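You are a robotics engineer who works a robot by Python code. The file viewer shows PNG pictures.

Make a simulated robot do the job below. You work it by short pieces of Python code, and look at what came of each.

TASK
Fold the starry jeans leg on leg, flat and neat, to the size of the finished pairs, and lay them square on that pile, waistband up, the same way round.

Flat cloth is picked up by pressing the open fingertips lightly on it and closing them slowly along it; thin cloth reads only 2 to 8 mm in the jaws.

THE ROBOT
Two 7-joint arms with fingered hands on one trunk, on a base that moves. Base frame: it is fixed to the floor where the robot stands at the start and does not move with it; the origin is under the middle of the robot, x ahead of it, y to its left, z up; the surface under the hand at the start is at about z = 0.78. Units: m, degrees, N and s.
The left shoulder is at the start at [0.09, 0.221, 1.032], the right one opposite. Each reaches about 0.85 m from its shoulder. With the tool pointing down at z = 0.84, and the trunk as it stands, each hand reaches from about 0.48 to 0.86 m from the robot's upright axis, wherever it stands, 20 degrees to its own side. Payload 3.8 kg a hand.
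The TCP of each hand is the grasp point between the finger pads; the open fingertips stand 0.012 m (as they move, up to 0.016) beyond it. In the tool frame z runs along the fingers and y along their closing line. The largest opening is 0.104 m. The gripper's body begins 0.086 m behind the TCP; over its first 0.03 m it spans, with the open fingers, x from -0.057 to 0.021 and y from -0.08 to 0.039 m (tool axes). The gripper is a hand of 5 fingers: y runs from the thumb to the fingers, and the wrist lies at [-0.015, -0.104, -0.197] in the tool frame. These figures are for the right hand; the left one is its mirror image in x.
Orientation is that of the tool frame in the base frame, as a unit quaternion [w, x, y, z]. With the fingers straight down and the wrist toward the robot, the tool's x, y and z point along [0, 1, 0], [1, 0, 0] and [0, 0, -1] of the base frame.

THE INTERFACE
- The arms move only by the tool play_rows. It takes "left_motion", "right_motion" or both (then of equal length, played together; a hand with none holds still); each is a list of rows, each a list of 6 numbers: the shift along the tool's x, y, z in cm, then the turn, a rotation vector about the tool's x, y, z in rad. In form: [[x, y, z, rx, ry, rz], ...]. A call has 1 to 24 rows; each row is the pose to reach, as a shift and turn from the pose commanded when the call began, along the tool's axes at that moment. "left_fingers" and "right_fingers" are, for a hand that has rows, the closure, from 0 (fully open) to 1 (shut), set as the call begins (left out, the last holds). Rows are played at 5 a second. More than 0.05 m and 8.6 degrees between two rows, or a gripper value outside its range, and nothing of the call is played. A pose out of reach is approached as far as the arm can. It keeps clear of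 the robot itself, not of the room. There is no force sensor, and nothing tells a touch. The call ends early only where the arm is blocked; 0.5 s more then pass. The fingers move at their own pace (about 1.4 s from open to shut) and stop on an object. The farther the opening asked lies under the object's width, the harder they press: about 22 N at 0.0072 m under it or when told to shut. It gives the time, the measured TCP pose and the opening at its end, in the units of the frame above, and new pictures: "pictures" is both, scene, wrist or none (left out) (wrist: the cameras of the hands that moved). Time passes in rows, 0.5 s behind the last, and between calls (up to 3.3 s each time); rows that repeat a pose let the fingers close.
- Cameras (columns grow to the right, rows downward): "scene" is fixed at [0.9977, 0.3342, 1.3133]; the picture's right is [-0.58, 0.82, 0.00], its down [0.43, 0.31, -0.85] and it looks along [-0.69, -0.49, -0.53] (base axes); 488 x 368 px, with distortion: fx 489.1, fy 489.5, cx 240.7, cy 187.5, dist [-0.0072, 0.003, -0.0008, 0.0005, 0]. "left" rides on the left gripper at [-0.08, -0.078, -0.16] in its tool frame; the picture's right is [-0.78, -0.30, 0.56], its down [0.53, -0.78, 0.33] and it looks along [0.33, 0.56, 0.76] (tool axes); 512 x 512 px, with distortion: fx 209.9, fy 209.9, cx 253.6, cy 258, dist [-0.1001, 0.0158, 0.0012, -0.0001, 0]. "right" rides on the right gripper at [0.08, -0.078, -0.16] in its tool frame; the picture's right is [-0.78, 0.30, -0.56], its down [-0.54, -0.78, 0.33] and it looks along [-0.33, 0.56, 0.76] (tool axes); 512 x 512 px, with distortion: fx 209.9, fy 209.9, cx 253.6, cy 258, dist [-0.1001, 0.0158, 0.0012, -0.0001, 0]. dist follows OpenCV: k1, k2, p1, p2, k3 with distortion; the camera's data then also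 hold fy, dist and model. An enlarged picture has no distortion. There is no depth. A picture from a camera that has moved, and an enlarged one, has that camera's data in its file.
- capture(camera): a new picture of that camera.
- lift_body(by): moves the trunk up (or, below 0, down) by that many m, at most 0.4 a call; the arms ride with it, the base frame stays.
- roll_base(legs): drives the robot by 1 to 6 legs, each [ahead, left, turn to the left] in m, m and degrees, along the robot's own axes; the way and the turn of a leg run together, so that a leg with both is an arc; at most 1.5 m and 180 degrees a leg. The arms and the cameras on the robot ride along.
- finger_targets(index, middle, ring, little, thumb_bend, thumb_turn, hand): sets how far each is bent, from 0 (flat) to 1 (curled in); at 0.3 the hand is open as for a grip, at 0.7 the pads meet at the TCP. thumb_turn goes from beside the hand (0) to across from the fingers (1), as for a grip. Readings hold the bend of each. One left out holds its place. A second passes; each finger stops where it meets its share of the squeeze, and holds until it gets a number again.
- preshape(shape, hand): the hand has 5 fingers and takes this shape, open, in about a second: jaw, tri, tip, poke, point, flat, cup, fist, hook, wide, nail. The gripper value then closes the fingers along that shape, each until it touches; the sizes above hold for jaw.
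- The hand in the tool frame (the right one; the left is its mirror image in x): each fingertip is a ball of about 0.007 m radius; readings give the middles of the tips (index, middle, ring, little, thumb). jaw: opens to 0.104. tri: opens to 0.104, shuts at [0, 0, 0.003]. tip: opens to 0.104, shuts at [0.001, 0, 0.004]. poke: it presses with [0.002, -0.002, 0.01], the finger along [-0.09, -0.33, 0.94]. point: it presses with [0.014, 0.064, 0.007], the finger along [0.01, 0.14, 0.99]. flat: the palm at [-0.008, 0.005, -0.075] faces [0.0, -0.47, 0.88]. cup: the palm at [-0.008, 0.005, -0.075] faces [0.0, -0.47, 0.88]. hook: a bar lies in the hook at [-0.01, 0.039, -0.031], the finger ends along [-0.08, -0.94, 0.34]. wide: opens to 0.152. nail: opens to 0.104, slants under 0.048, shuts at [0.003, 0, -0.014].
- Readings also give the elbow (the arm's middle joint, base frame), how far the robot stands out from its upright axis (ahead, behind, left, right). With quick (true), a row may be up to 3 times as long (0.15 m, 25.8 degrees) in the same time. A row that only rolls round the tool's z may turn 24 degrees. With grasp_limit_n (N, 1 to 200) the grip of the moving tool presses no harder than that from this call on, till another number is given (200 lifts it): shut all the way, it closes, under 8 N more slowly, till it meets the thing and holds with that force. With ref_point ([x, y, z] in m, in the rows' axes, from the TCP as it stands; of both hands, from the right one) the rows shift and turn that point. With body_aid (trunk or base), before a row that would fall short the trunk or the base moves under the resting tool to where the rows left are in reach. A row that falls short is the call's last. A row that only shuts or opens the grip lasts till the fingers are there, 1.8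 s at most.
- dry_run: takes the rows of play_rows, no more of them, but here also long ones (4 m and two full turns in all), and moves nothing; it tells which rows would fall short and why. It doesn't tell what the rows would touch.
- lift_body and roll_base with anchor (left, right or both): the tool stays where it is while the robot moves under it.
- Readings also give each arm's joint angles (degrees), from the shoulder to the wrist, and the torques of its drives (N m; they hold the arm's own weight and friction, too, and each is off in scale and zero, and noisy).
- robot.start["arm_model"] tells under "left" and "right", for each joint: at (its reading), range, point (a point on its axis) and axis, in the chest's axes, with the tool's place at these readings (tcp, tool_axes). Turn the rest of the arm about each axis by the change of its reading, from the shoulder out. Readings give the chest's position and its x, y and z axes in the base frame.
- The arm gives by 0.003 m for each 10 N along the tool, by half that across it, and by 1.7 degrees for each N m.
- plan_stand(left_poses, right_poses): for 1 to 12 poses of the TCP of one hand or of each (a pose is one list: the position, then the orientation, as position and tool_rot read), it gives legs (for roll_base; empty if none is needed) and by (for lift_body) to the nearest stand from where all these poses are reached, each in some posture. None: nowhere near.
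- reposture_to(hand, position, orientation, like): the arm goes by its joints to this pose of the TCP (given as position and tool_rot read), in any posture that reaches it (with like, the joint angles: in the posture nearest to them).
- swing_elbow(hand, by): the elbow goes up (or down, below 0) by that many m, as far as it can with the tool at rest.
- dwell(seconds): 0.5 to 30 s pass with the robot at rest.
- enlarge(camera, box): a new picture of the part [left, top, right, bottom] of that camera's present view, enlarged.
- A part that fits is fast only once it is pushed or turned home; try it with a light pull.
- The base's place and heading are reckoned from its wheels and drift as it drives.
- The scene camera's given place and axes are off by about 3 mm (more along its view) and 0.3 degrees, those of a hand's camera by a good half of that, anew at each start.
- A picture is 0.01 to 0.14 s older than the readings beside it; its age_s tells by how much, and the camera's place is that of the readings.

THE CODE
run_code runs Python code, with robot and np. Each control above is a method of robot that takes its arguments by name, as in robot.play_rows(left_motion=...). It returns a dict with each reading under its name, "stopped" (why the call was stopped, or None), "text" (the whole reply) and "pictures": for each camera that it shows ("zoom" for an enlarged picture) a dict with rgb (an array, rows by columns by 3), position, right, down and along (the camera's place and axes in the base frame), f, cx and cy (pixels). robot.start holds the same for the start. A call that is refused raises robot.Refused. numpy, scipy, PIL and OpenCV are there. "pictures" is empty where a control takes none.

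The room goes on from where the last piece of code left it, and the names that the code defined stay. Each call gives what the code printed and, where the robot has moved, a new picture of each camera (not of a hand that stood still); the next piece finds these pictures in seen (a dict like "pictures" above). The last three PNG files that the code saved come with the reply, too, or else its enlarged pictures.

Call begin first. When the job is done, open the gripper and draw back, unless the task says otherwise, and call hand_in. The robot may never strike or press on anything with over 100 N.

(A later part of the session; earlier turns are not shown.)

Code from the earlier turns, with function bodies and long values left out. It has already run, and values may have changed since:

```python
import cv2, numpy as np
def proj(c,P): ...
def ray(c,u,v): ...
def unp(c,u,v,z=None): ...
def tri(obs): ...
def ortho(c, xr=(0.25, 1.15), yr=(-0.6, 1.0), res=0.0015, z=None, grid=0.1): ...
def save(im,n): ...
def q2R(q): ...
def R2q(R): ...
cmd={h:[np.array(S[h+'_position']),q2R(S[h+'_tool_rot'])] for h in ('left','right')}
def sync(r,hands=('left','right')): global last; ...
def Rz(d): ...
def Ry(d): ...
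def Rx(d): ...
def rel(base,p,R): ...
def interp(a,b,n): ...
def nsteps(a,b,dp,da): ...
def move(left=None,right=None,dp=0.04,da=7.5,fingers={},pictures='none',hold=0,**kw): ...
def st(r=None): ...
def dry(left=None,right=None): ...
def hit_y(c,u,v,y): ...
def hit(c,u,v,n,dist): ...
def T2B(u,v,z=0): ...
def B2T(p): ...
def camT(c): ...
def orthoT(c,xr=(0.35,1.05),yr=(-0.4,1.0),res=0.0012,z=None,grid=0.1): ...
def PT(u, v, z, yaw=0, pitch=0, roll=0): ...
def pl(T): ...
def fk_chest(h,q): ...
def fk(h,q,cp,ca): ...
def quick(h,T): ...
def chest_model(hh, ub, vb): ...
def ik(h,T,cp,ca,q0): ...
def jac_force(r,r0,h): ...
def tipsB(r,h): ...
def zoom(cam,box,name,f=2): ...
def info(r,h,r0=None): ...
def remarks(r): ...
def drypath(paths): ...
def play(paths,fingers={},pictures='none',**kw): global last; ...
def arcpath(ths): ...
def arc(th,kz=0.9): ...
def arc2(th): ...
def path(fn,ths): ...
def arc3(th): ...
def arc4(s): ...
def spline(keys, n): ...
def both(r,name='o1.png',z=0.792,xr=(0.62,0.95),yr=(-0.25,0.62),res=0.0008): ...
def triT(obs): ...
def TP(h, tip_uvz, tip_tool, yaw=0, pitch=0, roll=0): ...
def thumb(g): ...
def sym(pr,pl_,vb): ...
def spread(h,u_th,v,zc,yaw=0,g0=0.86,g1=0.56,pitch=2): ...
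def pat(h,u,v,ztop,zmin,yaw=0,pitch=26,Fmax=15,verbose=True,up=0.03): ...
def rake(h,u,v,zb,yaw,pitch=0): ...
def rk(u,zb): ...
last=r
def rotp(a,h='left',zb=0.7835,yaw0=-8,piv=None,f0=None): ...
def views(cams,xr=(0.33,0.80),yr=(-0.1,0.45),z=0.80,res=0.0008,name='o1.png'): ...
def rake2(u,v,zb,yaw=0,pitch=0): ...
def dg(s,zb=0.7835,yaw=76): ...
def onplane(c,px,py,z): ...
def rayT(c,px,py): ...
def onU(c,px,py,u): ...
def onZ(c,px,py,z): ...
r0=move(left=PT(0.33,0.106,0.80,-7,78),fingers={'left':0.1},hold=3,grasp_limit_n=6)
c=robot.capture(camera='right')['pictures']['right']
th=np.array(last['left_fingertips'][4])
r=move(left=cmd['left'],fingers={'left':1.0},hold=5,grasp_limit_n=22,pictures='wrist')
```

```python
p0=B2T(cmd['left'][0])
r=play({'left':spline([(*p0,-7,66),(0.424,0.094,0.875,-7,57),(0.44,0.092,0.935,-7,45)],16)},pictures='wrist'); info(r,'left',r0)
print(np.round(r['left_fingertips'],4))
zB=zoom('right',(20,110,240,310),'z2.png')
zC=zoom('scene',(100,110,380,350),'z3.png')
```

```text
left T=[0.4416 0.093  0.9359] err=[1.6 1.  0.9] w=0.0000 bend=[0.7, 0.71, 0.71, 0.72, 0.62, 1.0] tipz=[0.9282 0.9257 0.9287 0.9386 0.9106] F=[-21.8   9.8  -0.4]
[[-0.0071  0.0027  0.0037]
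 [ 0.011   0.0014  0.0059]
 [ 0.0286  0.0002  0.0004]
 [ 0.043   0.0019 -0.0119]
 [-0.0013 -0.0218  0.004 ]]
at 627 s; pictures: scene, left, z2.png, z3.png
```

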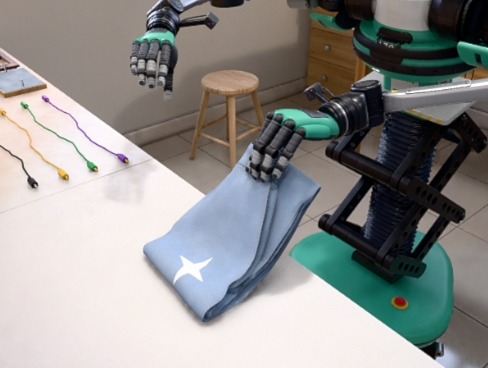

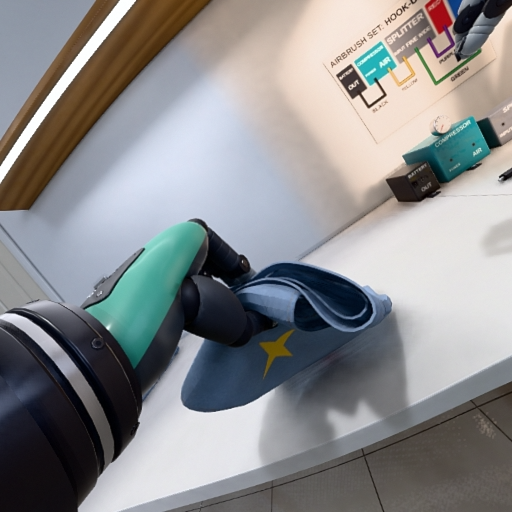

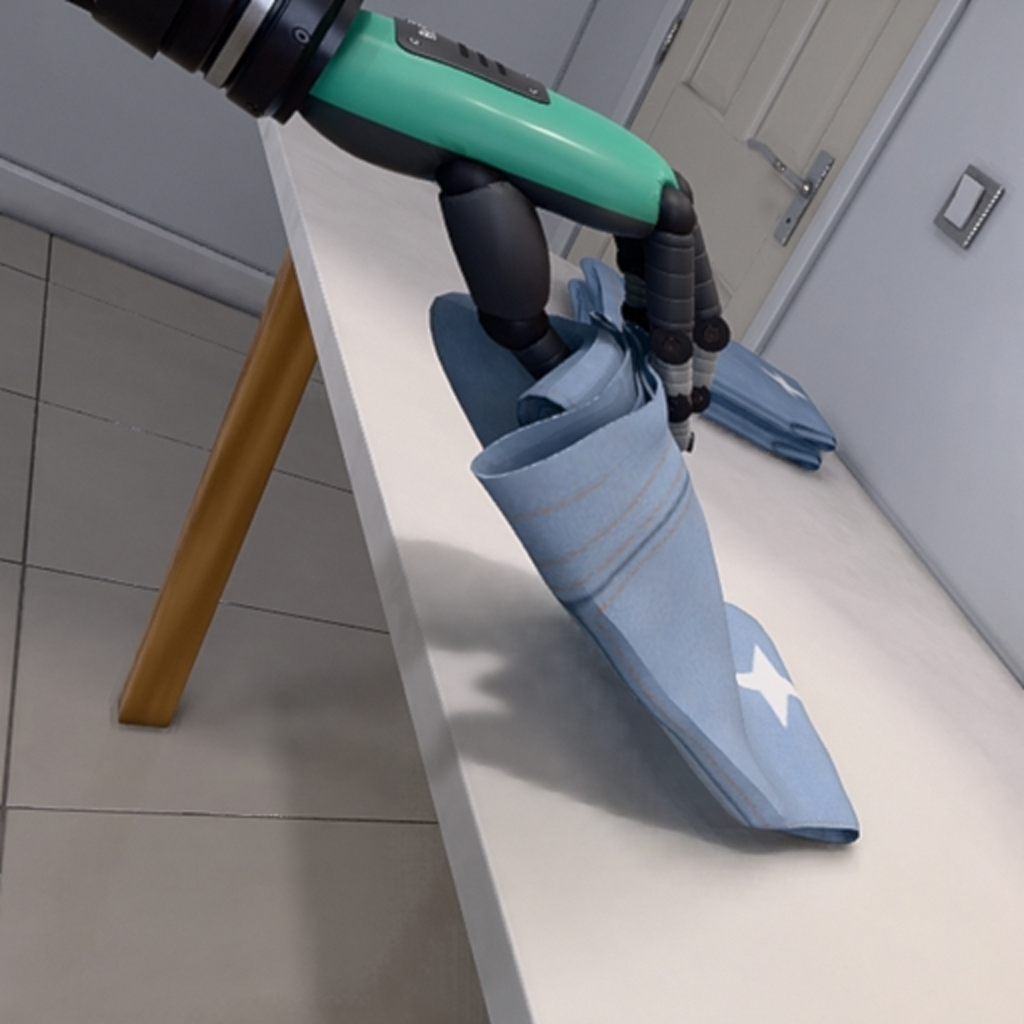

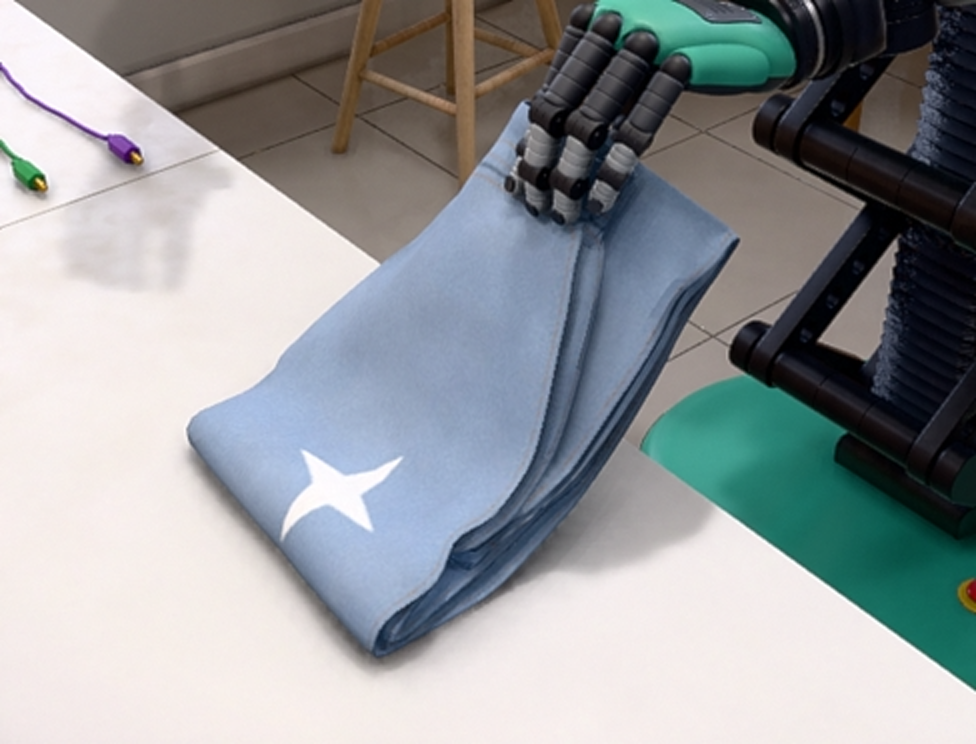

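```python
p0=B2T(cmd['left'][0])
r=play({'left':spline([(*p0,-7,45),(0.47,0.088,1.0,-7,35),(0.495,0.085,1.055,-7,30),(0.50,0.085,1.10,-7,28)],24)},pictures='wrist'); info(r,'left',r0); st()
print(np.round(r['left_fingertips'],4))
r=robot.dwell(seconds=1.0)
zB=zoom('right',(40,30,300,310),'z2.png')
zC=zoom('scene',(60,0,360,330),'z3.png')
```

```text
left T=[0.4997 0.0842 1.1002] err=[-0.3 -0.8  0.2] w=0.0000 bend=[0.7, 0.71, 0.71, 0.72, 0.62, 1.0] tipz=[1.0912 1.0887 1.093  1.1047 1.0794] F=[-28.6   8.5  -8.8]
left [ 0.5043 -0.0502  1.1002] err mm [-0.5 -0.7  0.2] deg [ 0.  -0.3  0.1] w 0.0 q [133.2, 39.0, -109.6, 86.7, 62.7, -44.9, 58.3] elb [0.1462, 0.3021, 1.2019]
right [ 0.3524 -0.3055  0.9707] err mm [-0.2 -2.1  0.7] deg [-0.  -0.2 -0. ] w 0.1039 q [96.5, 61.9, -84.4, 95.1, 128.2, -24.8, -43.6] elb [-0.124, -0.5007, 1.0681]
base [-0.2294, 0.0051, -15.2] chest [-0.1986, -0.0018, 1.0923] [-0.168, 0.288] t 632.1
[[-0.0071  0.0027  0.0037]
 [ 0.011   0.0014  0.0059]
 [ 0.0286  0.0002  0.0004]
 [ 0.043   0.0019 -0.0119]
 [-0.0013 -0.0218  0.004 ]]
at 634 s; pictures: scene, left, z2.png, z3.png
```

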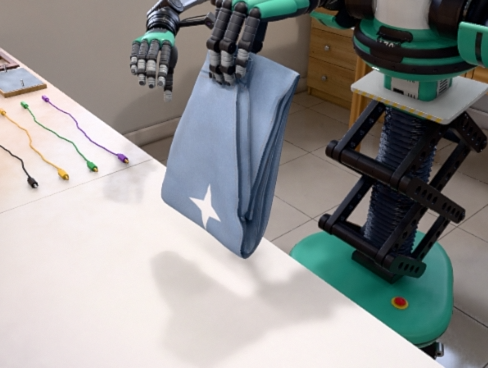

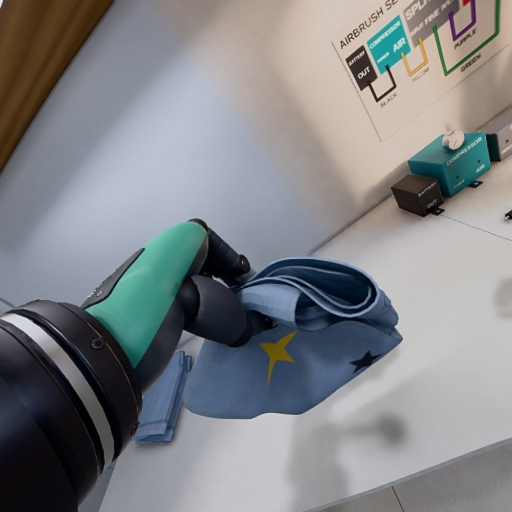

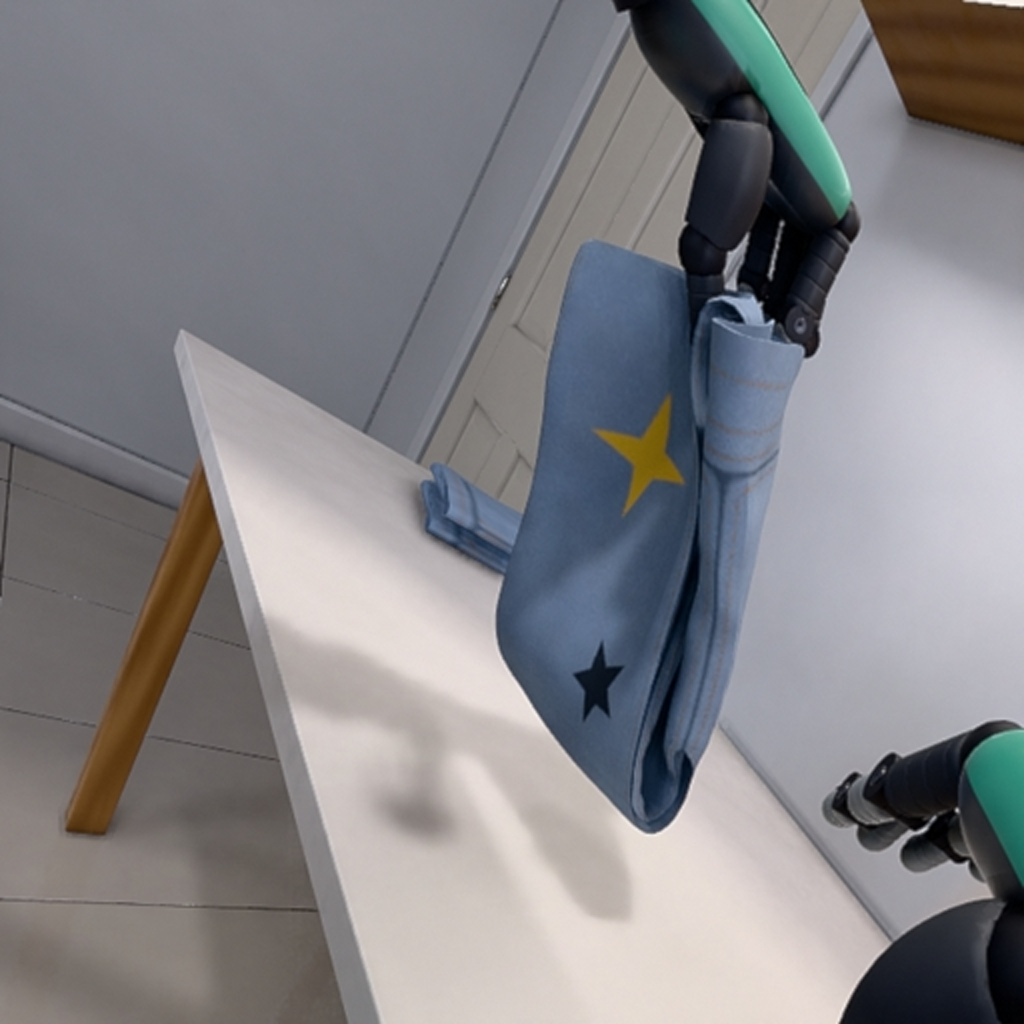

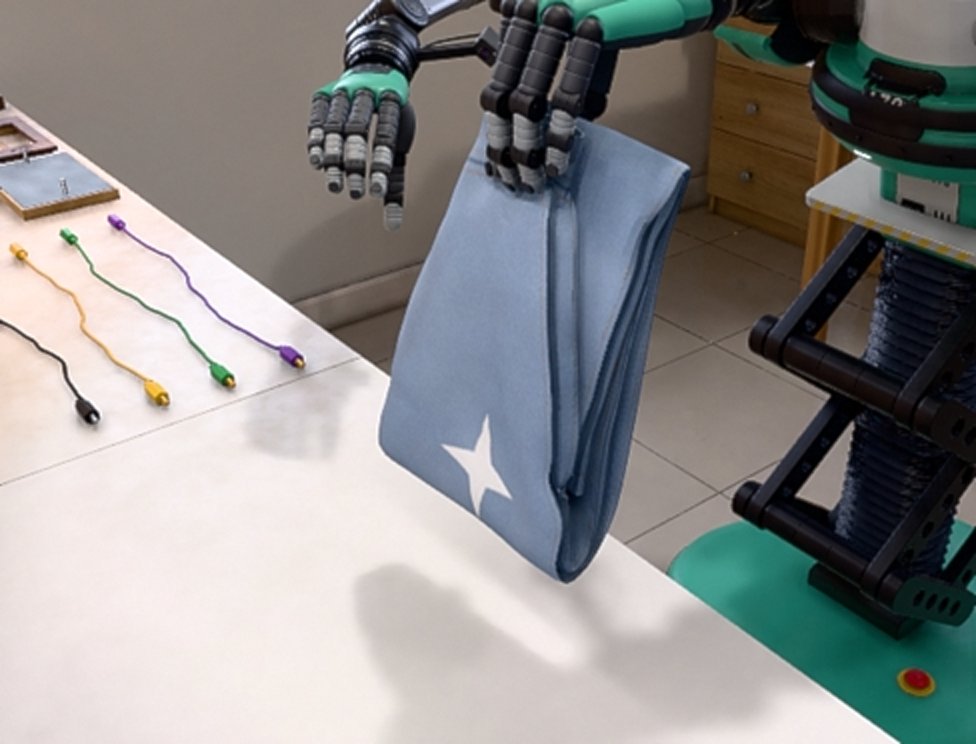

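```python
for nm,a,b in [('botR',(652,830),(384,452)),('botL',(499,645),(566,582)),('kneeL',(590,241),(690,168))]:
    print(nm,triT([(zB,a[0]/2,a[1]/2),(zC,b[0]/2,b[1]/2)]))
r=robot.roll_base(legs=[[0.0,0.60,0]]); sync(r); print(remarks(r),r['stopped']); st(r); print(B2T([*r['robot x, y, heading'][:2],0]))
r=robot.dwell(seconds=1.0)
print(np.round(r['left_fingertips'],4))
cs=views(['left','right'],xr=(0.40,1.0),yr=(0.5,1.0),res=0.0007,z=0.825)
```

```text
botR (array([ 0.5466, -0.0076,  0.8691]), array([0.0026, 0.0026]))
botL (array([0.5217, 0.1852, 0.864 ]), array([0.0134, 0.0134]))
kneeL (array([0.4321, 0.1653, 1.103 ]), array([0.0003, 0.0003]))
[] None
left [0.6622 0.5348 1.1014] err mm [0. 0. 0.] deg [0. 0. 0.] w 0.0 q [133.2, 39.0, -109.6, 86.7, 62.7, -44.8, 58.3] elb [0.3062, 0.8848, 1.1995]
right [0.51   0.2789 0.9711] err mm [0. 0. 0.] deg [0. 0. 0.] w 0.1039 q [96.5, 61.9, -84.4, 95.1, 128.2, -24.8, -43.6] elb [0.0327, 0.0833, 1.0712]
base [-0.0723, 0.5912, -15.1] chest [-0.0398, 0.5832, 1.0916] [-0.169, 0.287] t 638.5
[-0.22525818  0.55136511  0.        ]
[[-0.0071  0.0027  0.0037]
 [ 0.011   0.0014  0.0059]
 [ 0.0286  0.0002  0.0004]
 [ 0.043   0.0019 -0.0119]
 [-0.0013 -0.0218  0.004 ]]
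at 640 s; pictures: scene, right, left, o1.png
```

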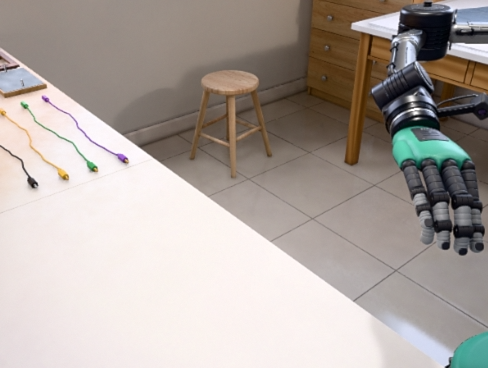

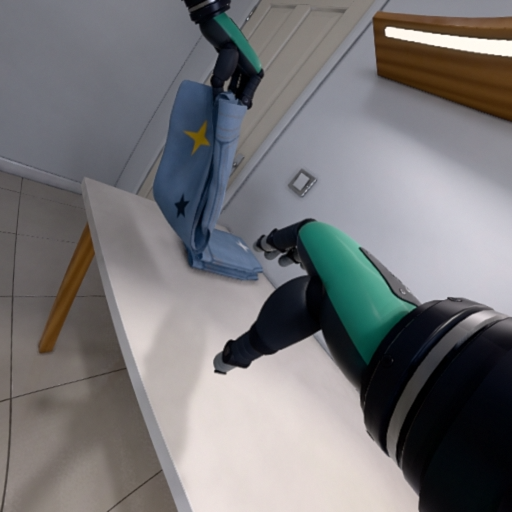

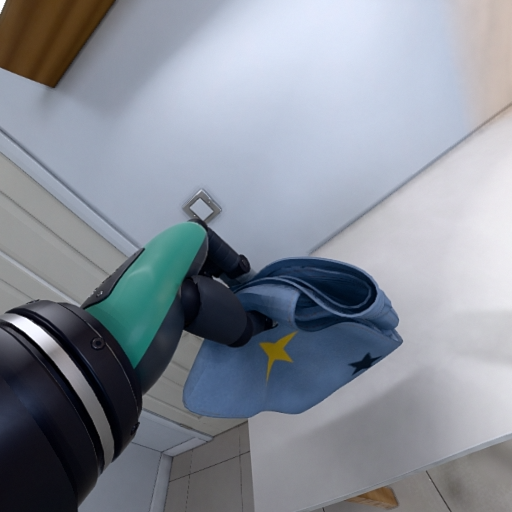

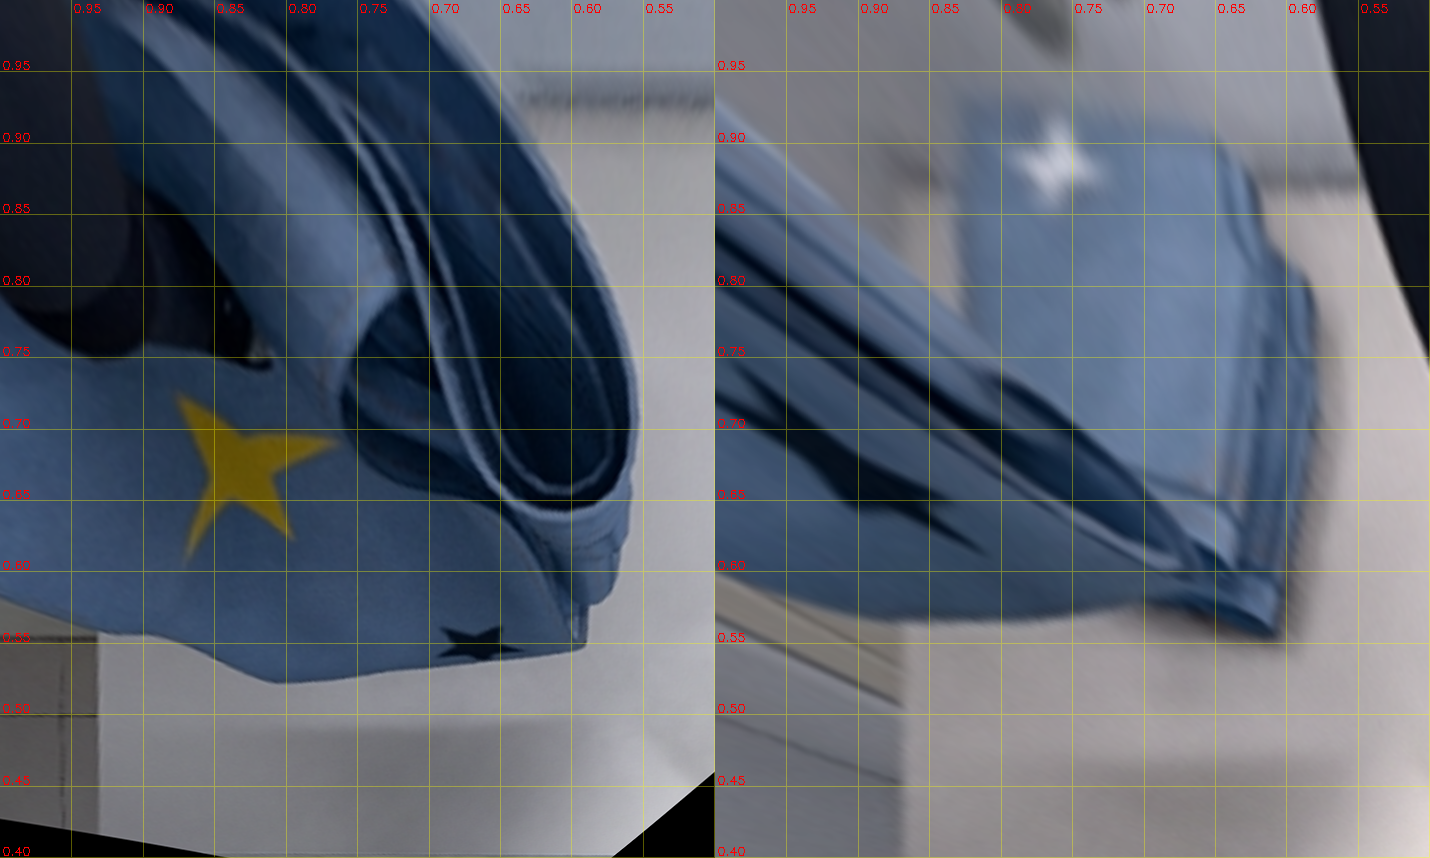

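```python
move(right=PT(0.42,0.36,1.02,yaw=20,pitch=10))
r=robot.roll_base(legs=[[0.20,0,0]],anchor='left'); sync(r); print(remarks(r),r['stopped'])
r=robot.roll_base(legs=[[0.10,0,0]]); sync(r); print(remarks(r),r['stopped']); st(r); print(B2T([*r['robot x, y, heading'][:2],0]))
print(B2T(cmd['left'][0]),B2T(cmd['right'][0]))
move(left=PT(0.575,0.76,1.12,-12,28),dp=0.01)
r=move(right=PT(0.76,0.47,1.03,yaw=20,pitch=0),pictures='wrist')
cP=r['pictures']['right']
save(orthoT(cP,xr=(0.55,1.02),yr=(0.52,0.98),res=0.0005,z=0.825,grid=0.05),'o1.png')
zP=zoom('right',(0,130,230,360),'z1.png')
```

```text
[] None
[] None
left [0.7694 0.5054 1.0985] err mm [0. 0. 0.] deg [0. 0. 0.] w 0.0 q [145.5, 62.5, -106.2, 132.2, 58.8, -65.5, 72.9] elb [0.5365, 0.9106, 1.1891]
right [0.7994 0.1566 1.019 ] err mm [0. 0. 0.] deg [0. 0. 0.] w 0.1039 q [129.5, 53.6, -107.0, 95.2, 87.0, -50.3, 26.2] elb [0.3534, 0.0215, 1.1706]
base [0.2271, 0.5039, -15.2] chest [0.2593, 0.5024, 1.0928] [-0.169, 0.287] t 651.3
[0.08656177 0.54589072 0.        ]
[0.60937139 0.68997973 1.0985    ] [0.7300603  0.36135285 1.019     ]
at 656 s; pictures: scene, right, left, o1.png, z1.png
```

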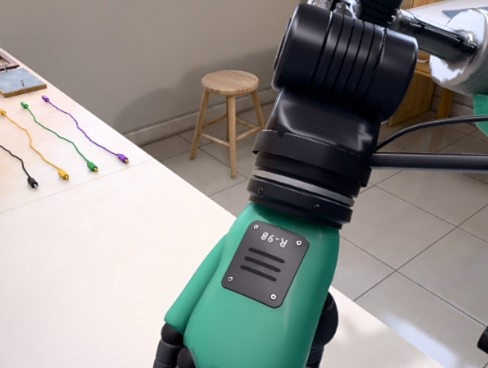

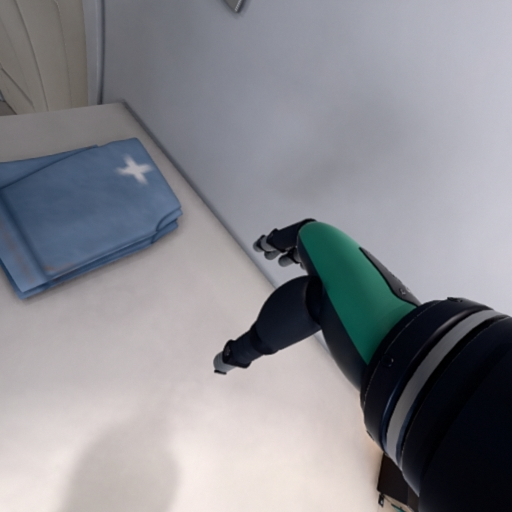

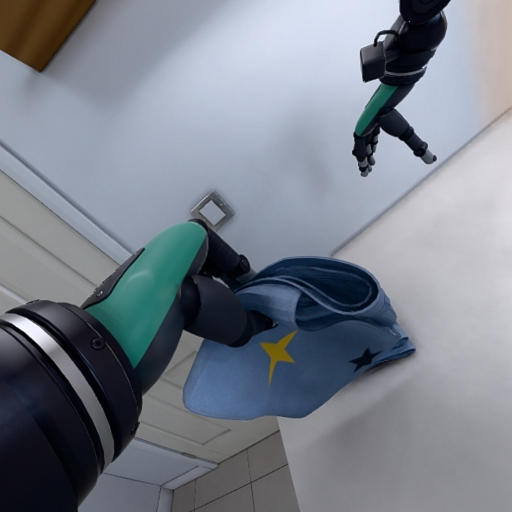

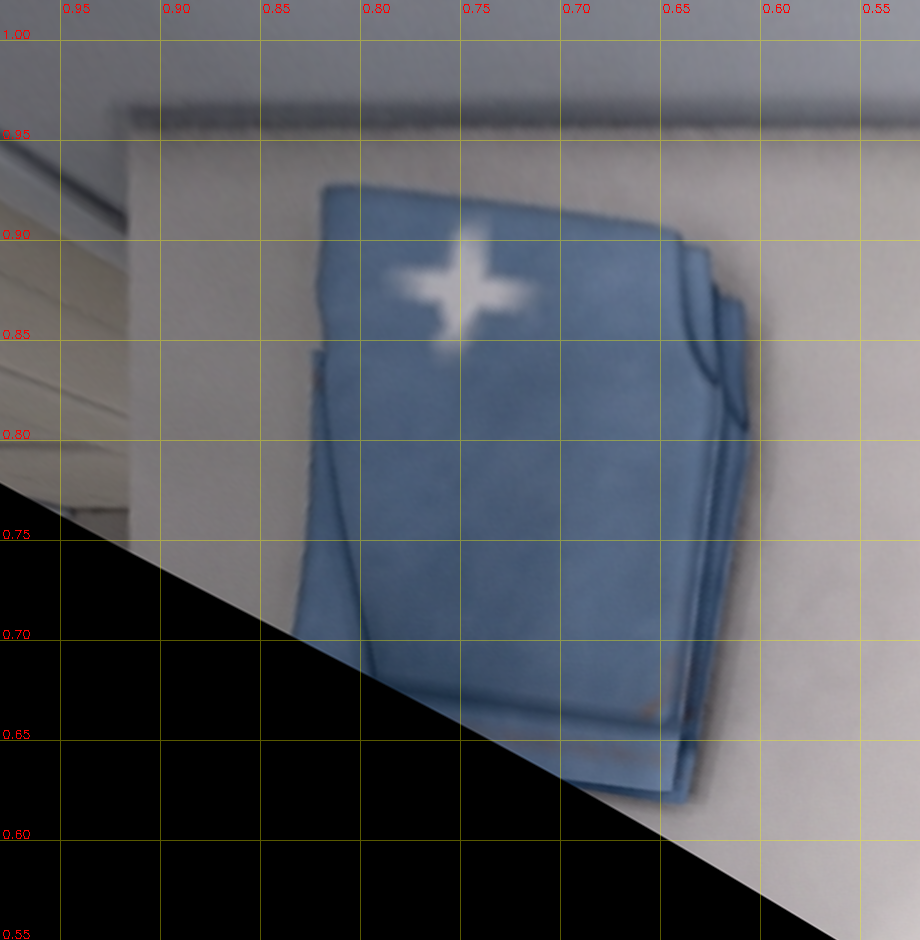

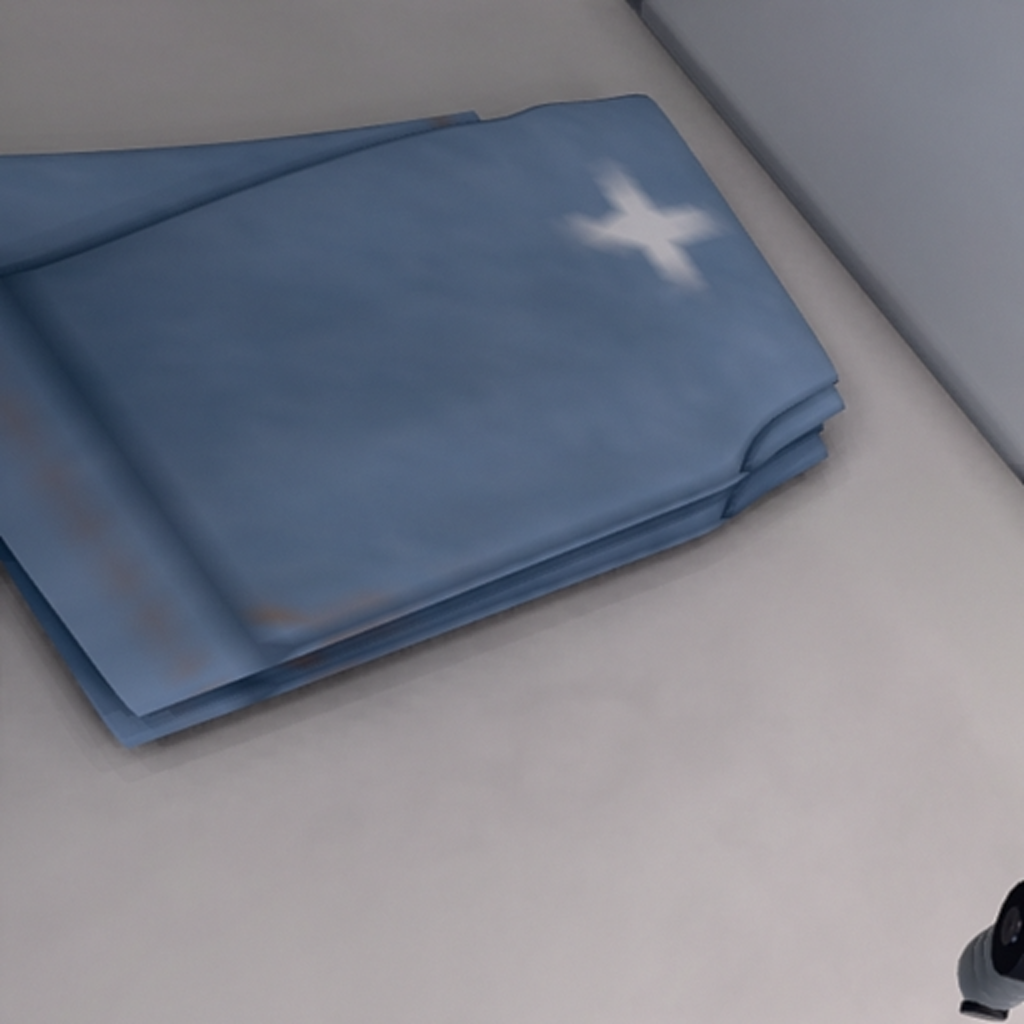

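```python
r=move(right=PT(0.80,0.59,0.99,yaw=30,pitch=0),dp=0.02,pictures='wrist')
cP2=r['pictures']['right']
save(orthoT(cP2,xr=(0.55,1.02),yr=(0.52,0.98),res=0.0005,z=0.825,grid=0.05),'o1.png')
zP2=zoom('right',(0,160,300,460),'z1.png')
```

```text
at 661 s; pictures: scene, right, o1.png, z1.png
```

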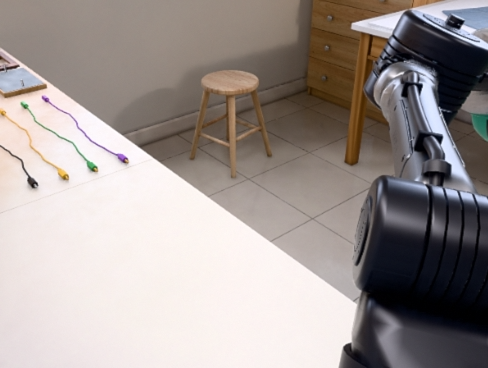

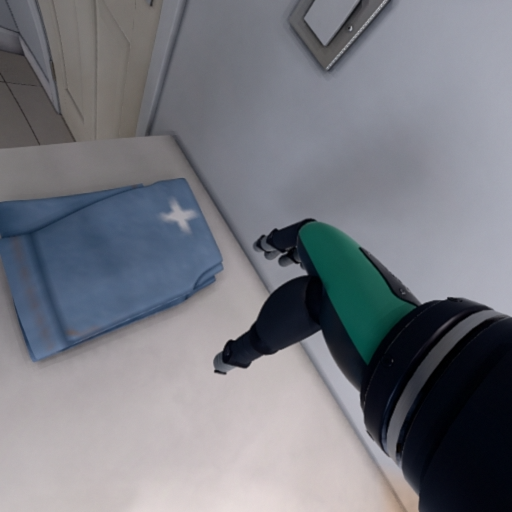

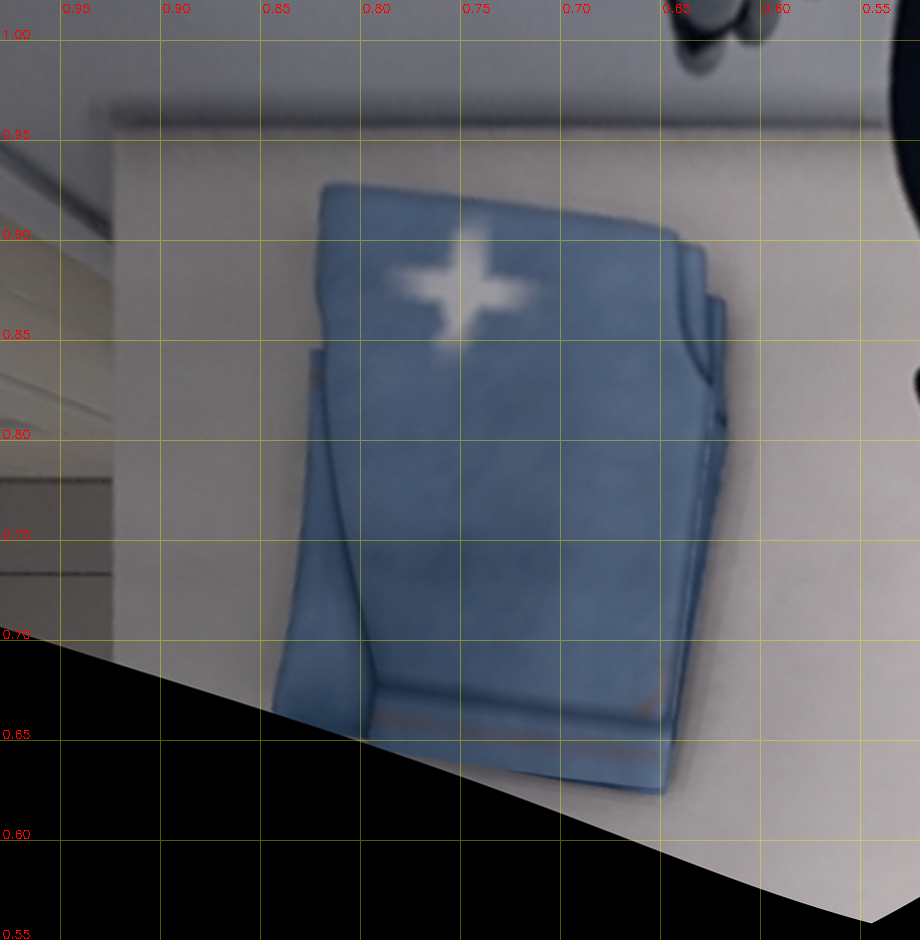

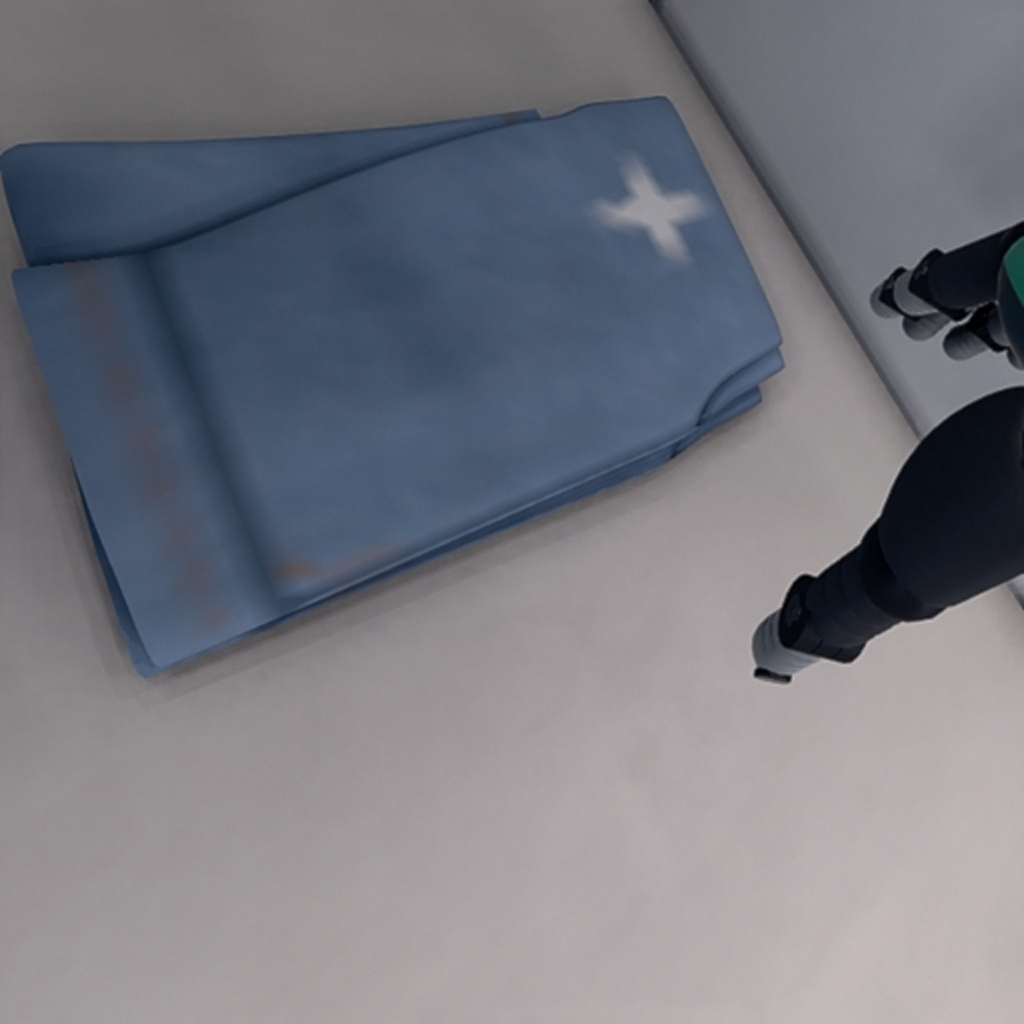

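```python
move(right=PT(0.80,0.47,1.0,yaw=30,pitch=5),dp=0.03)
move(right=PT(0.85,0.41,0.95,yaw=42,pitch=30),dp=0.03)
p0=B2T(cmd['left'][0])
P=spline([(*p0,-12,28),(0.70,0.745,1.11,-16,36),(0.83,0.735,1.085,-18,44)],24)
down=spline([(0.83,0.735,1.085,-18,44),(0.80,0.737,1.02,-15,45),(0.75,0.741,0.96,-11,50),(0.715,0.744,0.905,-8,56),(0.697,0.746,0.866,-7.5,60)],16)
drypath({'left':P[2::3]+down})
r=play({'left':P},pictures='wrist'); robot.dwell(seconds=1.0); st()
zB=zoom('right',(60,0,330,290),'z2.png')
zA=zoom('left',(170,220,430,480),'z1.png')
```

```text
['every row is in reach']
left [0.9925 0.4913 1.0891] err mm [-1.6  0.5  4.1] deg [-0.   0.1  0.3] w 0.0 q [124.4, 51.5, -106.6, 89.8, 41.8, -20.8, 63.0] elb [0.594, 0.8581, 1.1497]
right [0.9279 0.1708 0.949 ] err mm [-0.  -1.2 -1. ] deg [ 0.1 -0.3 -0.2] w 0.1039 q [97.3, 38.7, -82.3, 61.8, 120.3, -30.8, -39.8] elb [0.433, 0.0577, 1.0611]
base [0.2268, 0.504, -15.2] chest [0.26, 0.5011, 1.089] [-0.165, 0.291] t 670.8
at 672 s; pictures: scene, right, left, z2.png, z1.png
```

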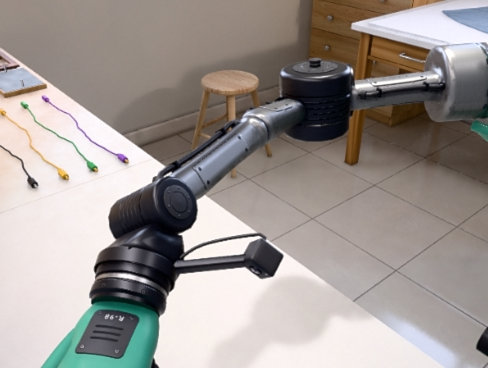

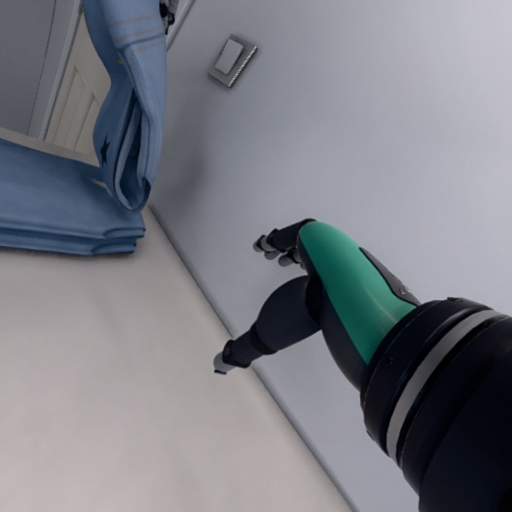

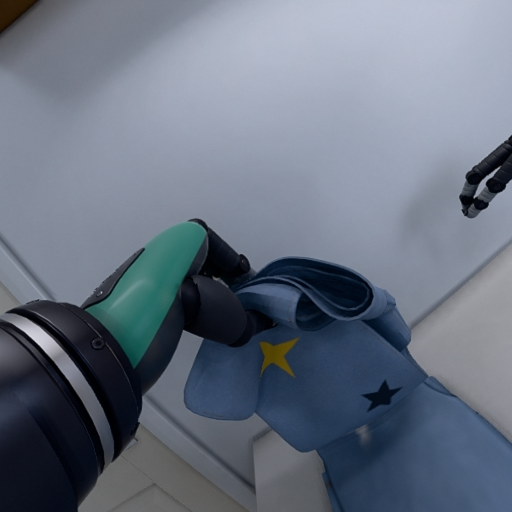

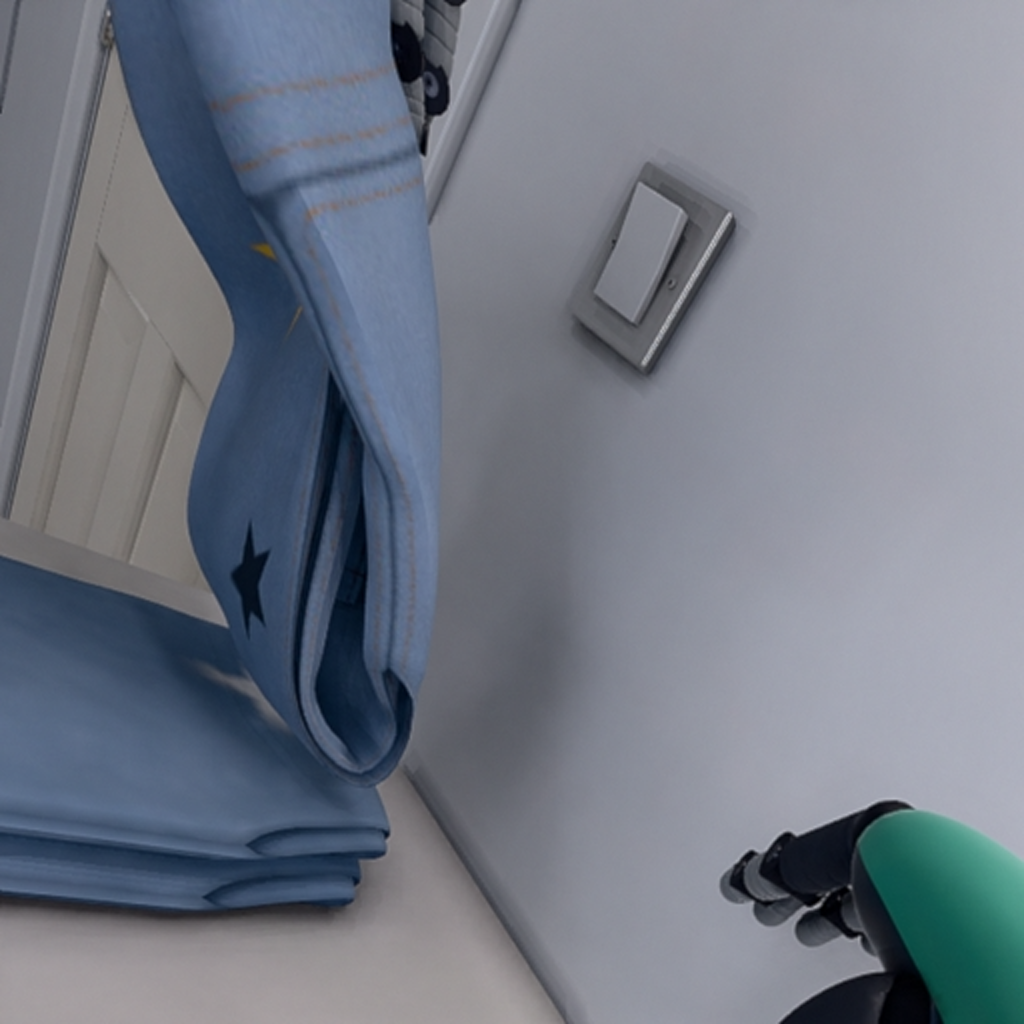

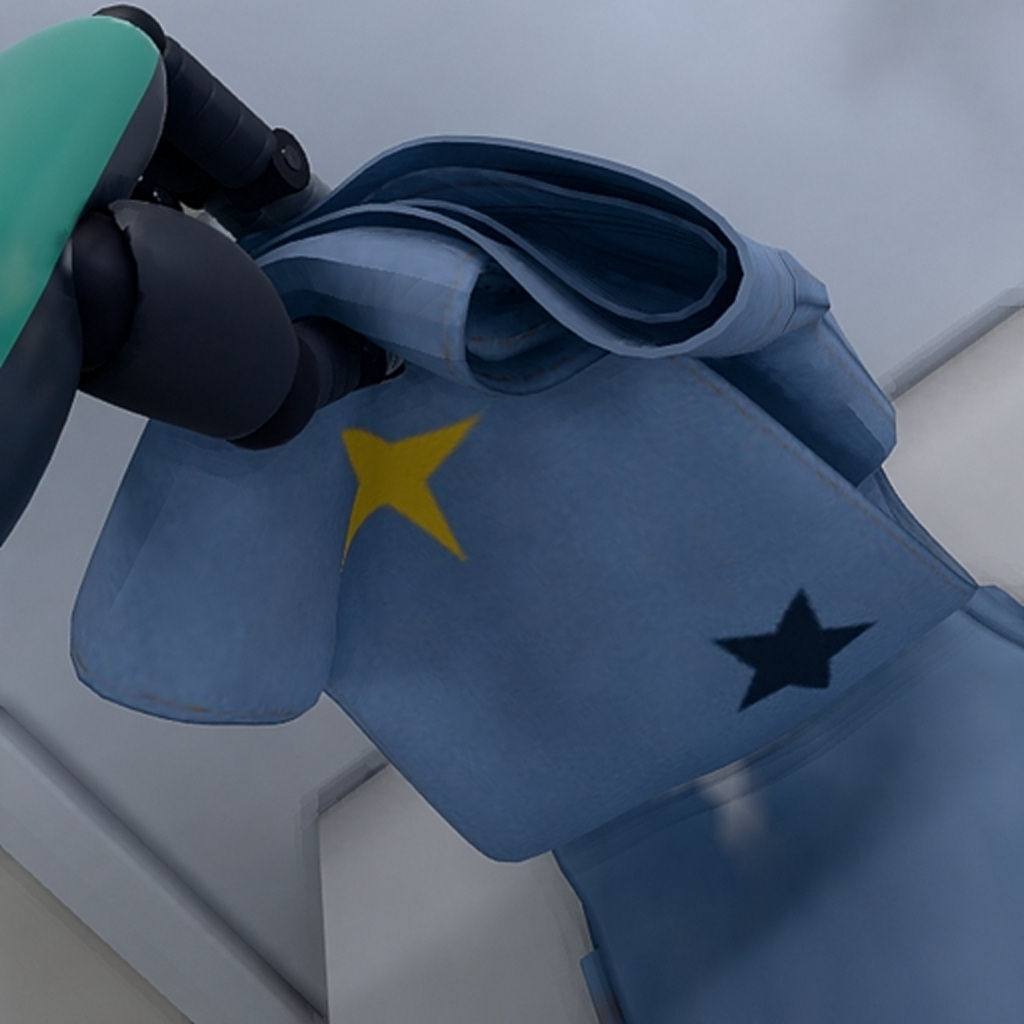

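```python
for nm,a,b in [('blackstar',(250,578),(795,655)),('star tip',(250,520),(803,590)),('botR',(345,778),(975,590)),('botL',(190,520),(505,858))]:
    print(nm,triT([(zB,a[0]/2,a[1]/2),(zA,b[0]/2,b[1]/2)]))
r=move(left=PT(0.862,0.727,1.082,-20,32),dp=0.005,da=1.5,pictures='wrist'); robot.dwell(seconds=1.0); st()
zB=zoom('right',(60,0,330,290),'z2.png')
zA=zoom('left',(170,220,430,480),'z1.png')
```

```text
blackstar (array([0.8232, 0.7007, 0.9126]), array([0.0019, 0.0019]))
star tip (array([0.8122, 0.689 , 0.9412]), array([0.0007, 0.0007]))
botR (array([0.8551, 0.6354, 0.8578]), array([0.0074, 0.0074]))
botL (array([0.8415, 0.8186, 0.8843]), array([0.0011, 0.0011]))
left [1.0212 0.4773 1.0841] err mm [-1.7  2.6  2.1] deg [ 0.2 -0.1 -0.1] w 0.0 q [131.0, 38.5, -116.1, 71.1, 94.1, -22.3, 20.0] elb [0.6127, 0.8028, 1.1828]
right [0.9278 0.1709 0.9492] err mm [-0.1 -1.1 -0.8] deg [ 0.1 -0.3 -0.2] w 0.1039 q [97.4, 38.8, -82.3, 61.8, 120.3, -30.8, -39.7] elb [0.433, 0.0577, 1.0611]
base [0.2268, 0.504, -15.2] chest [0.26, 0.5011, 1.0887] [-0.165, 0.291] t 675.3
at 677 s; pictures: scene, left, z2.png, z1.png
```

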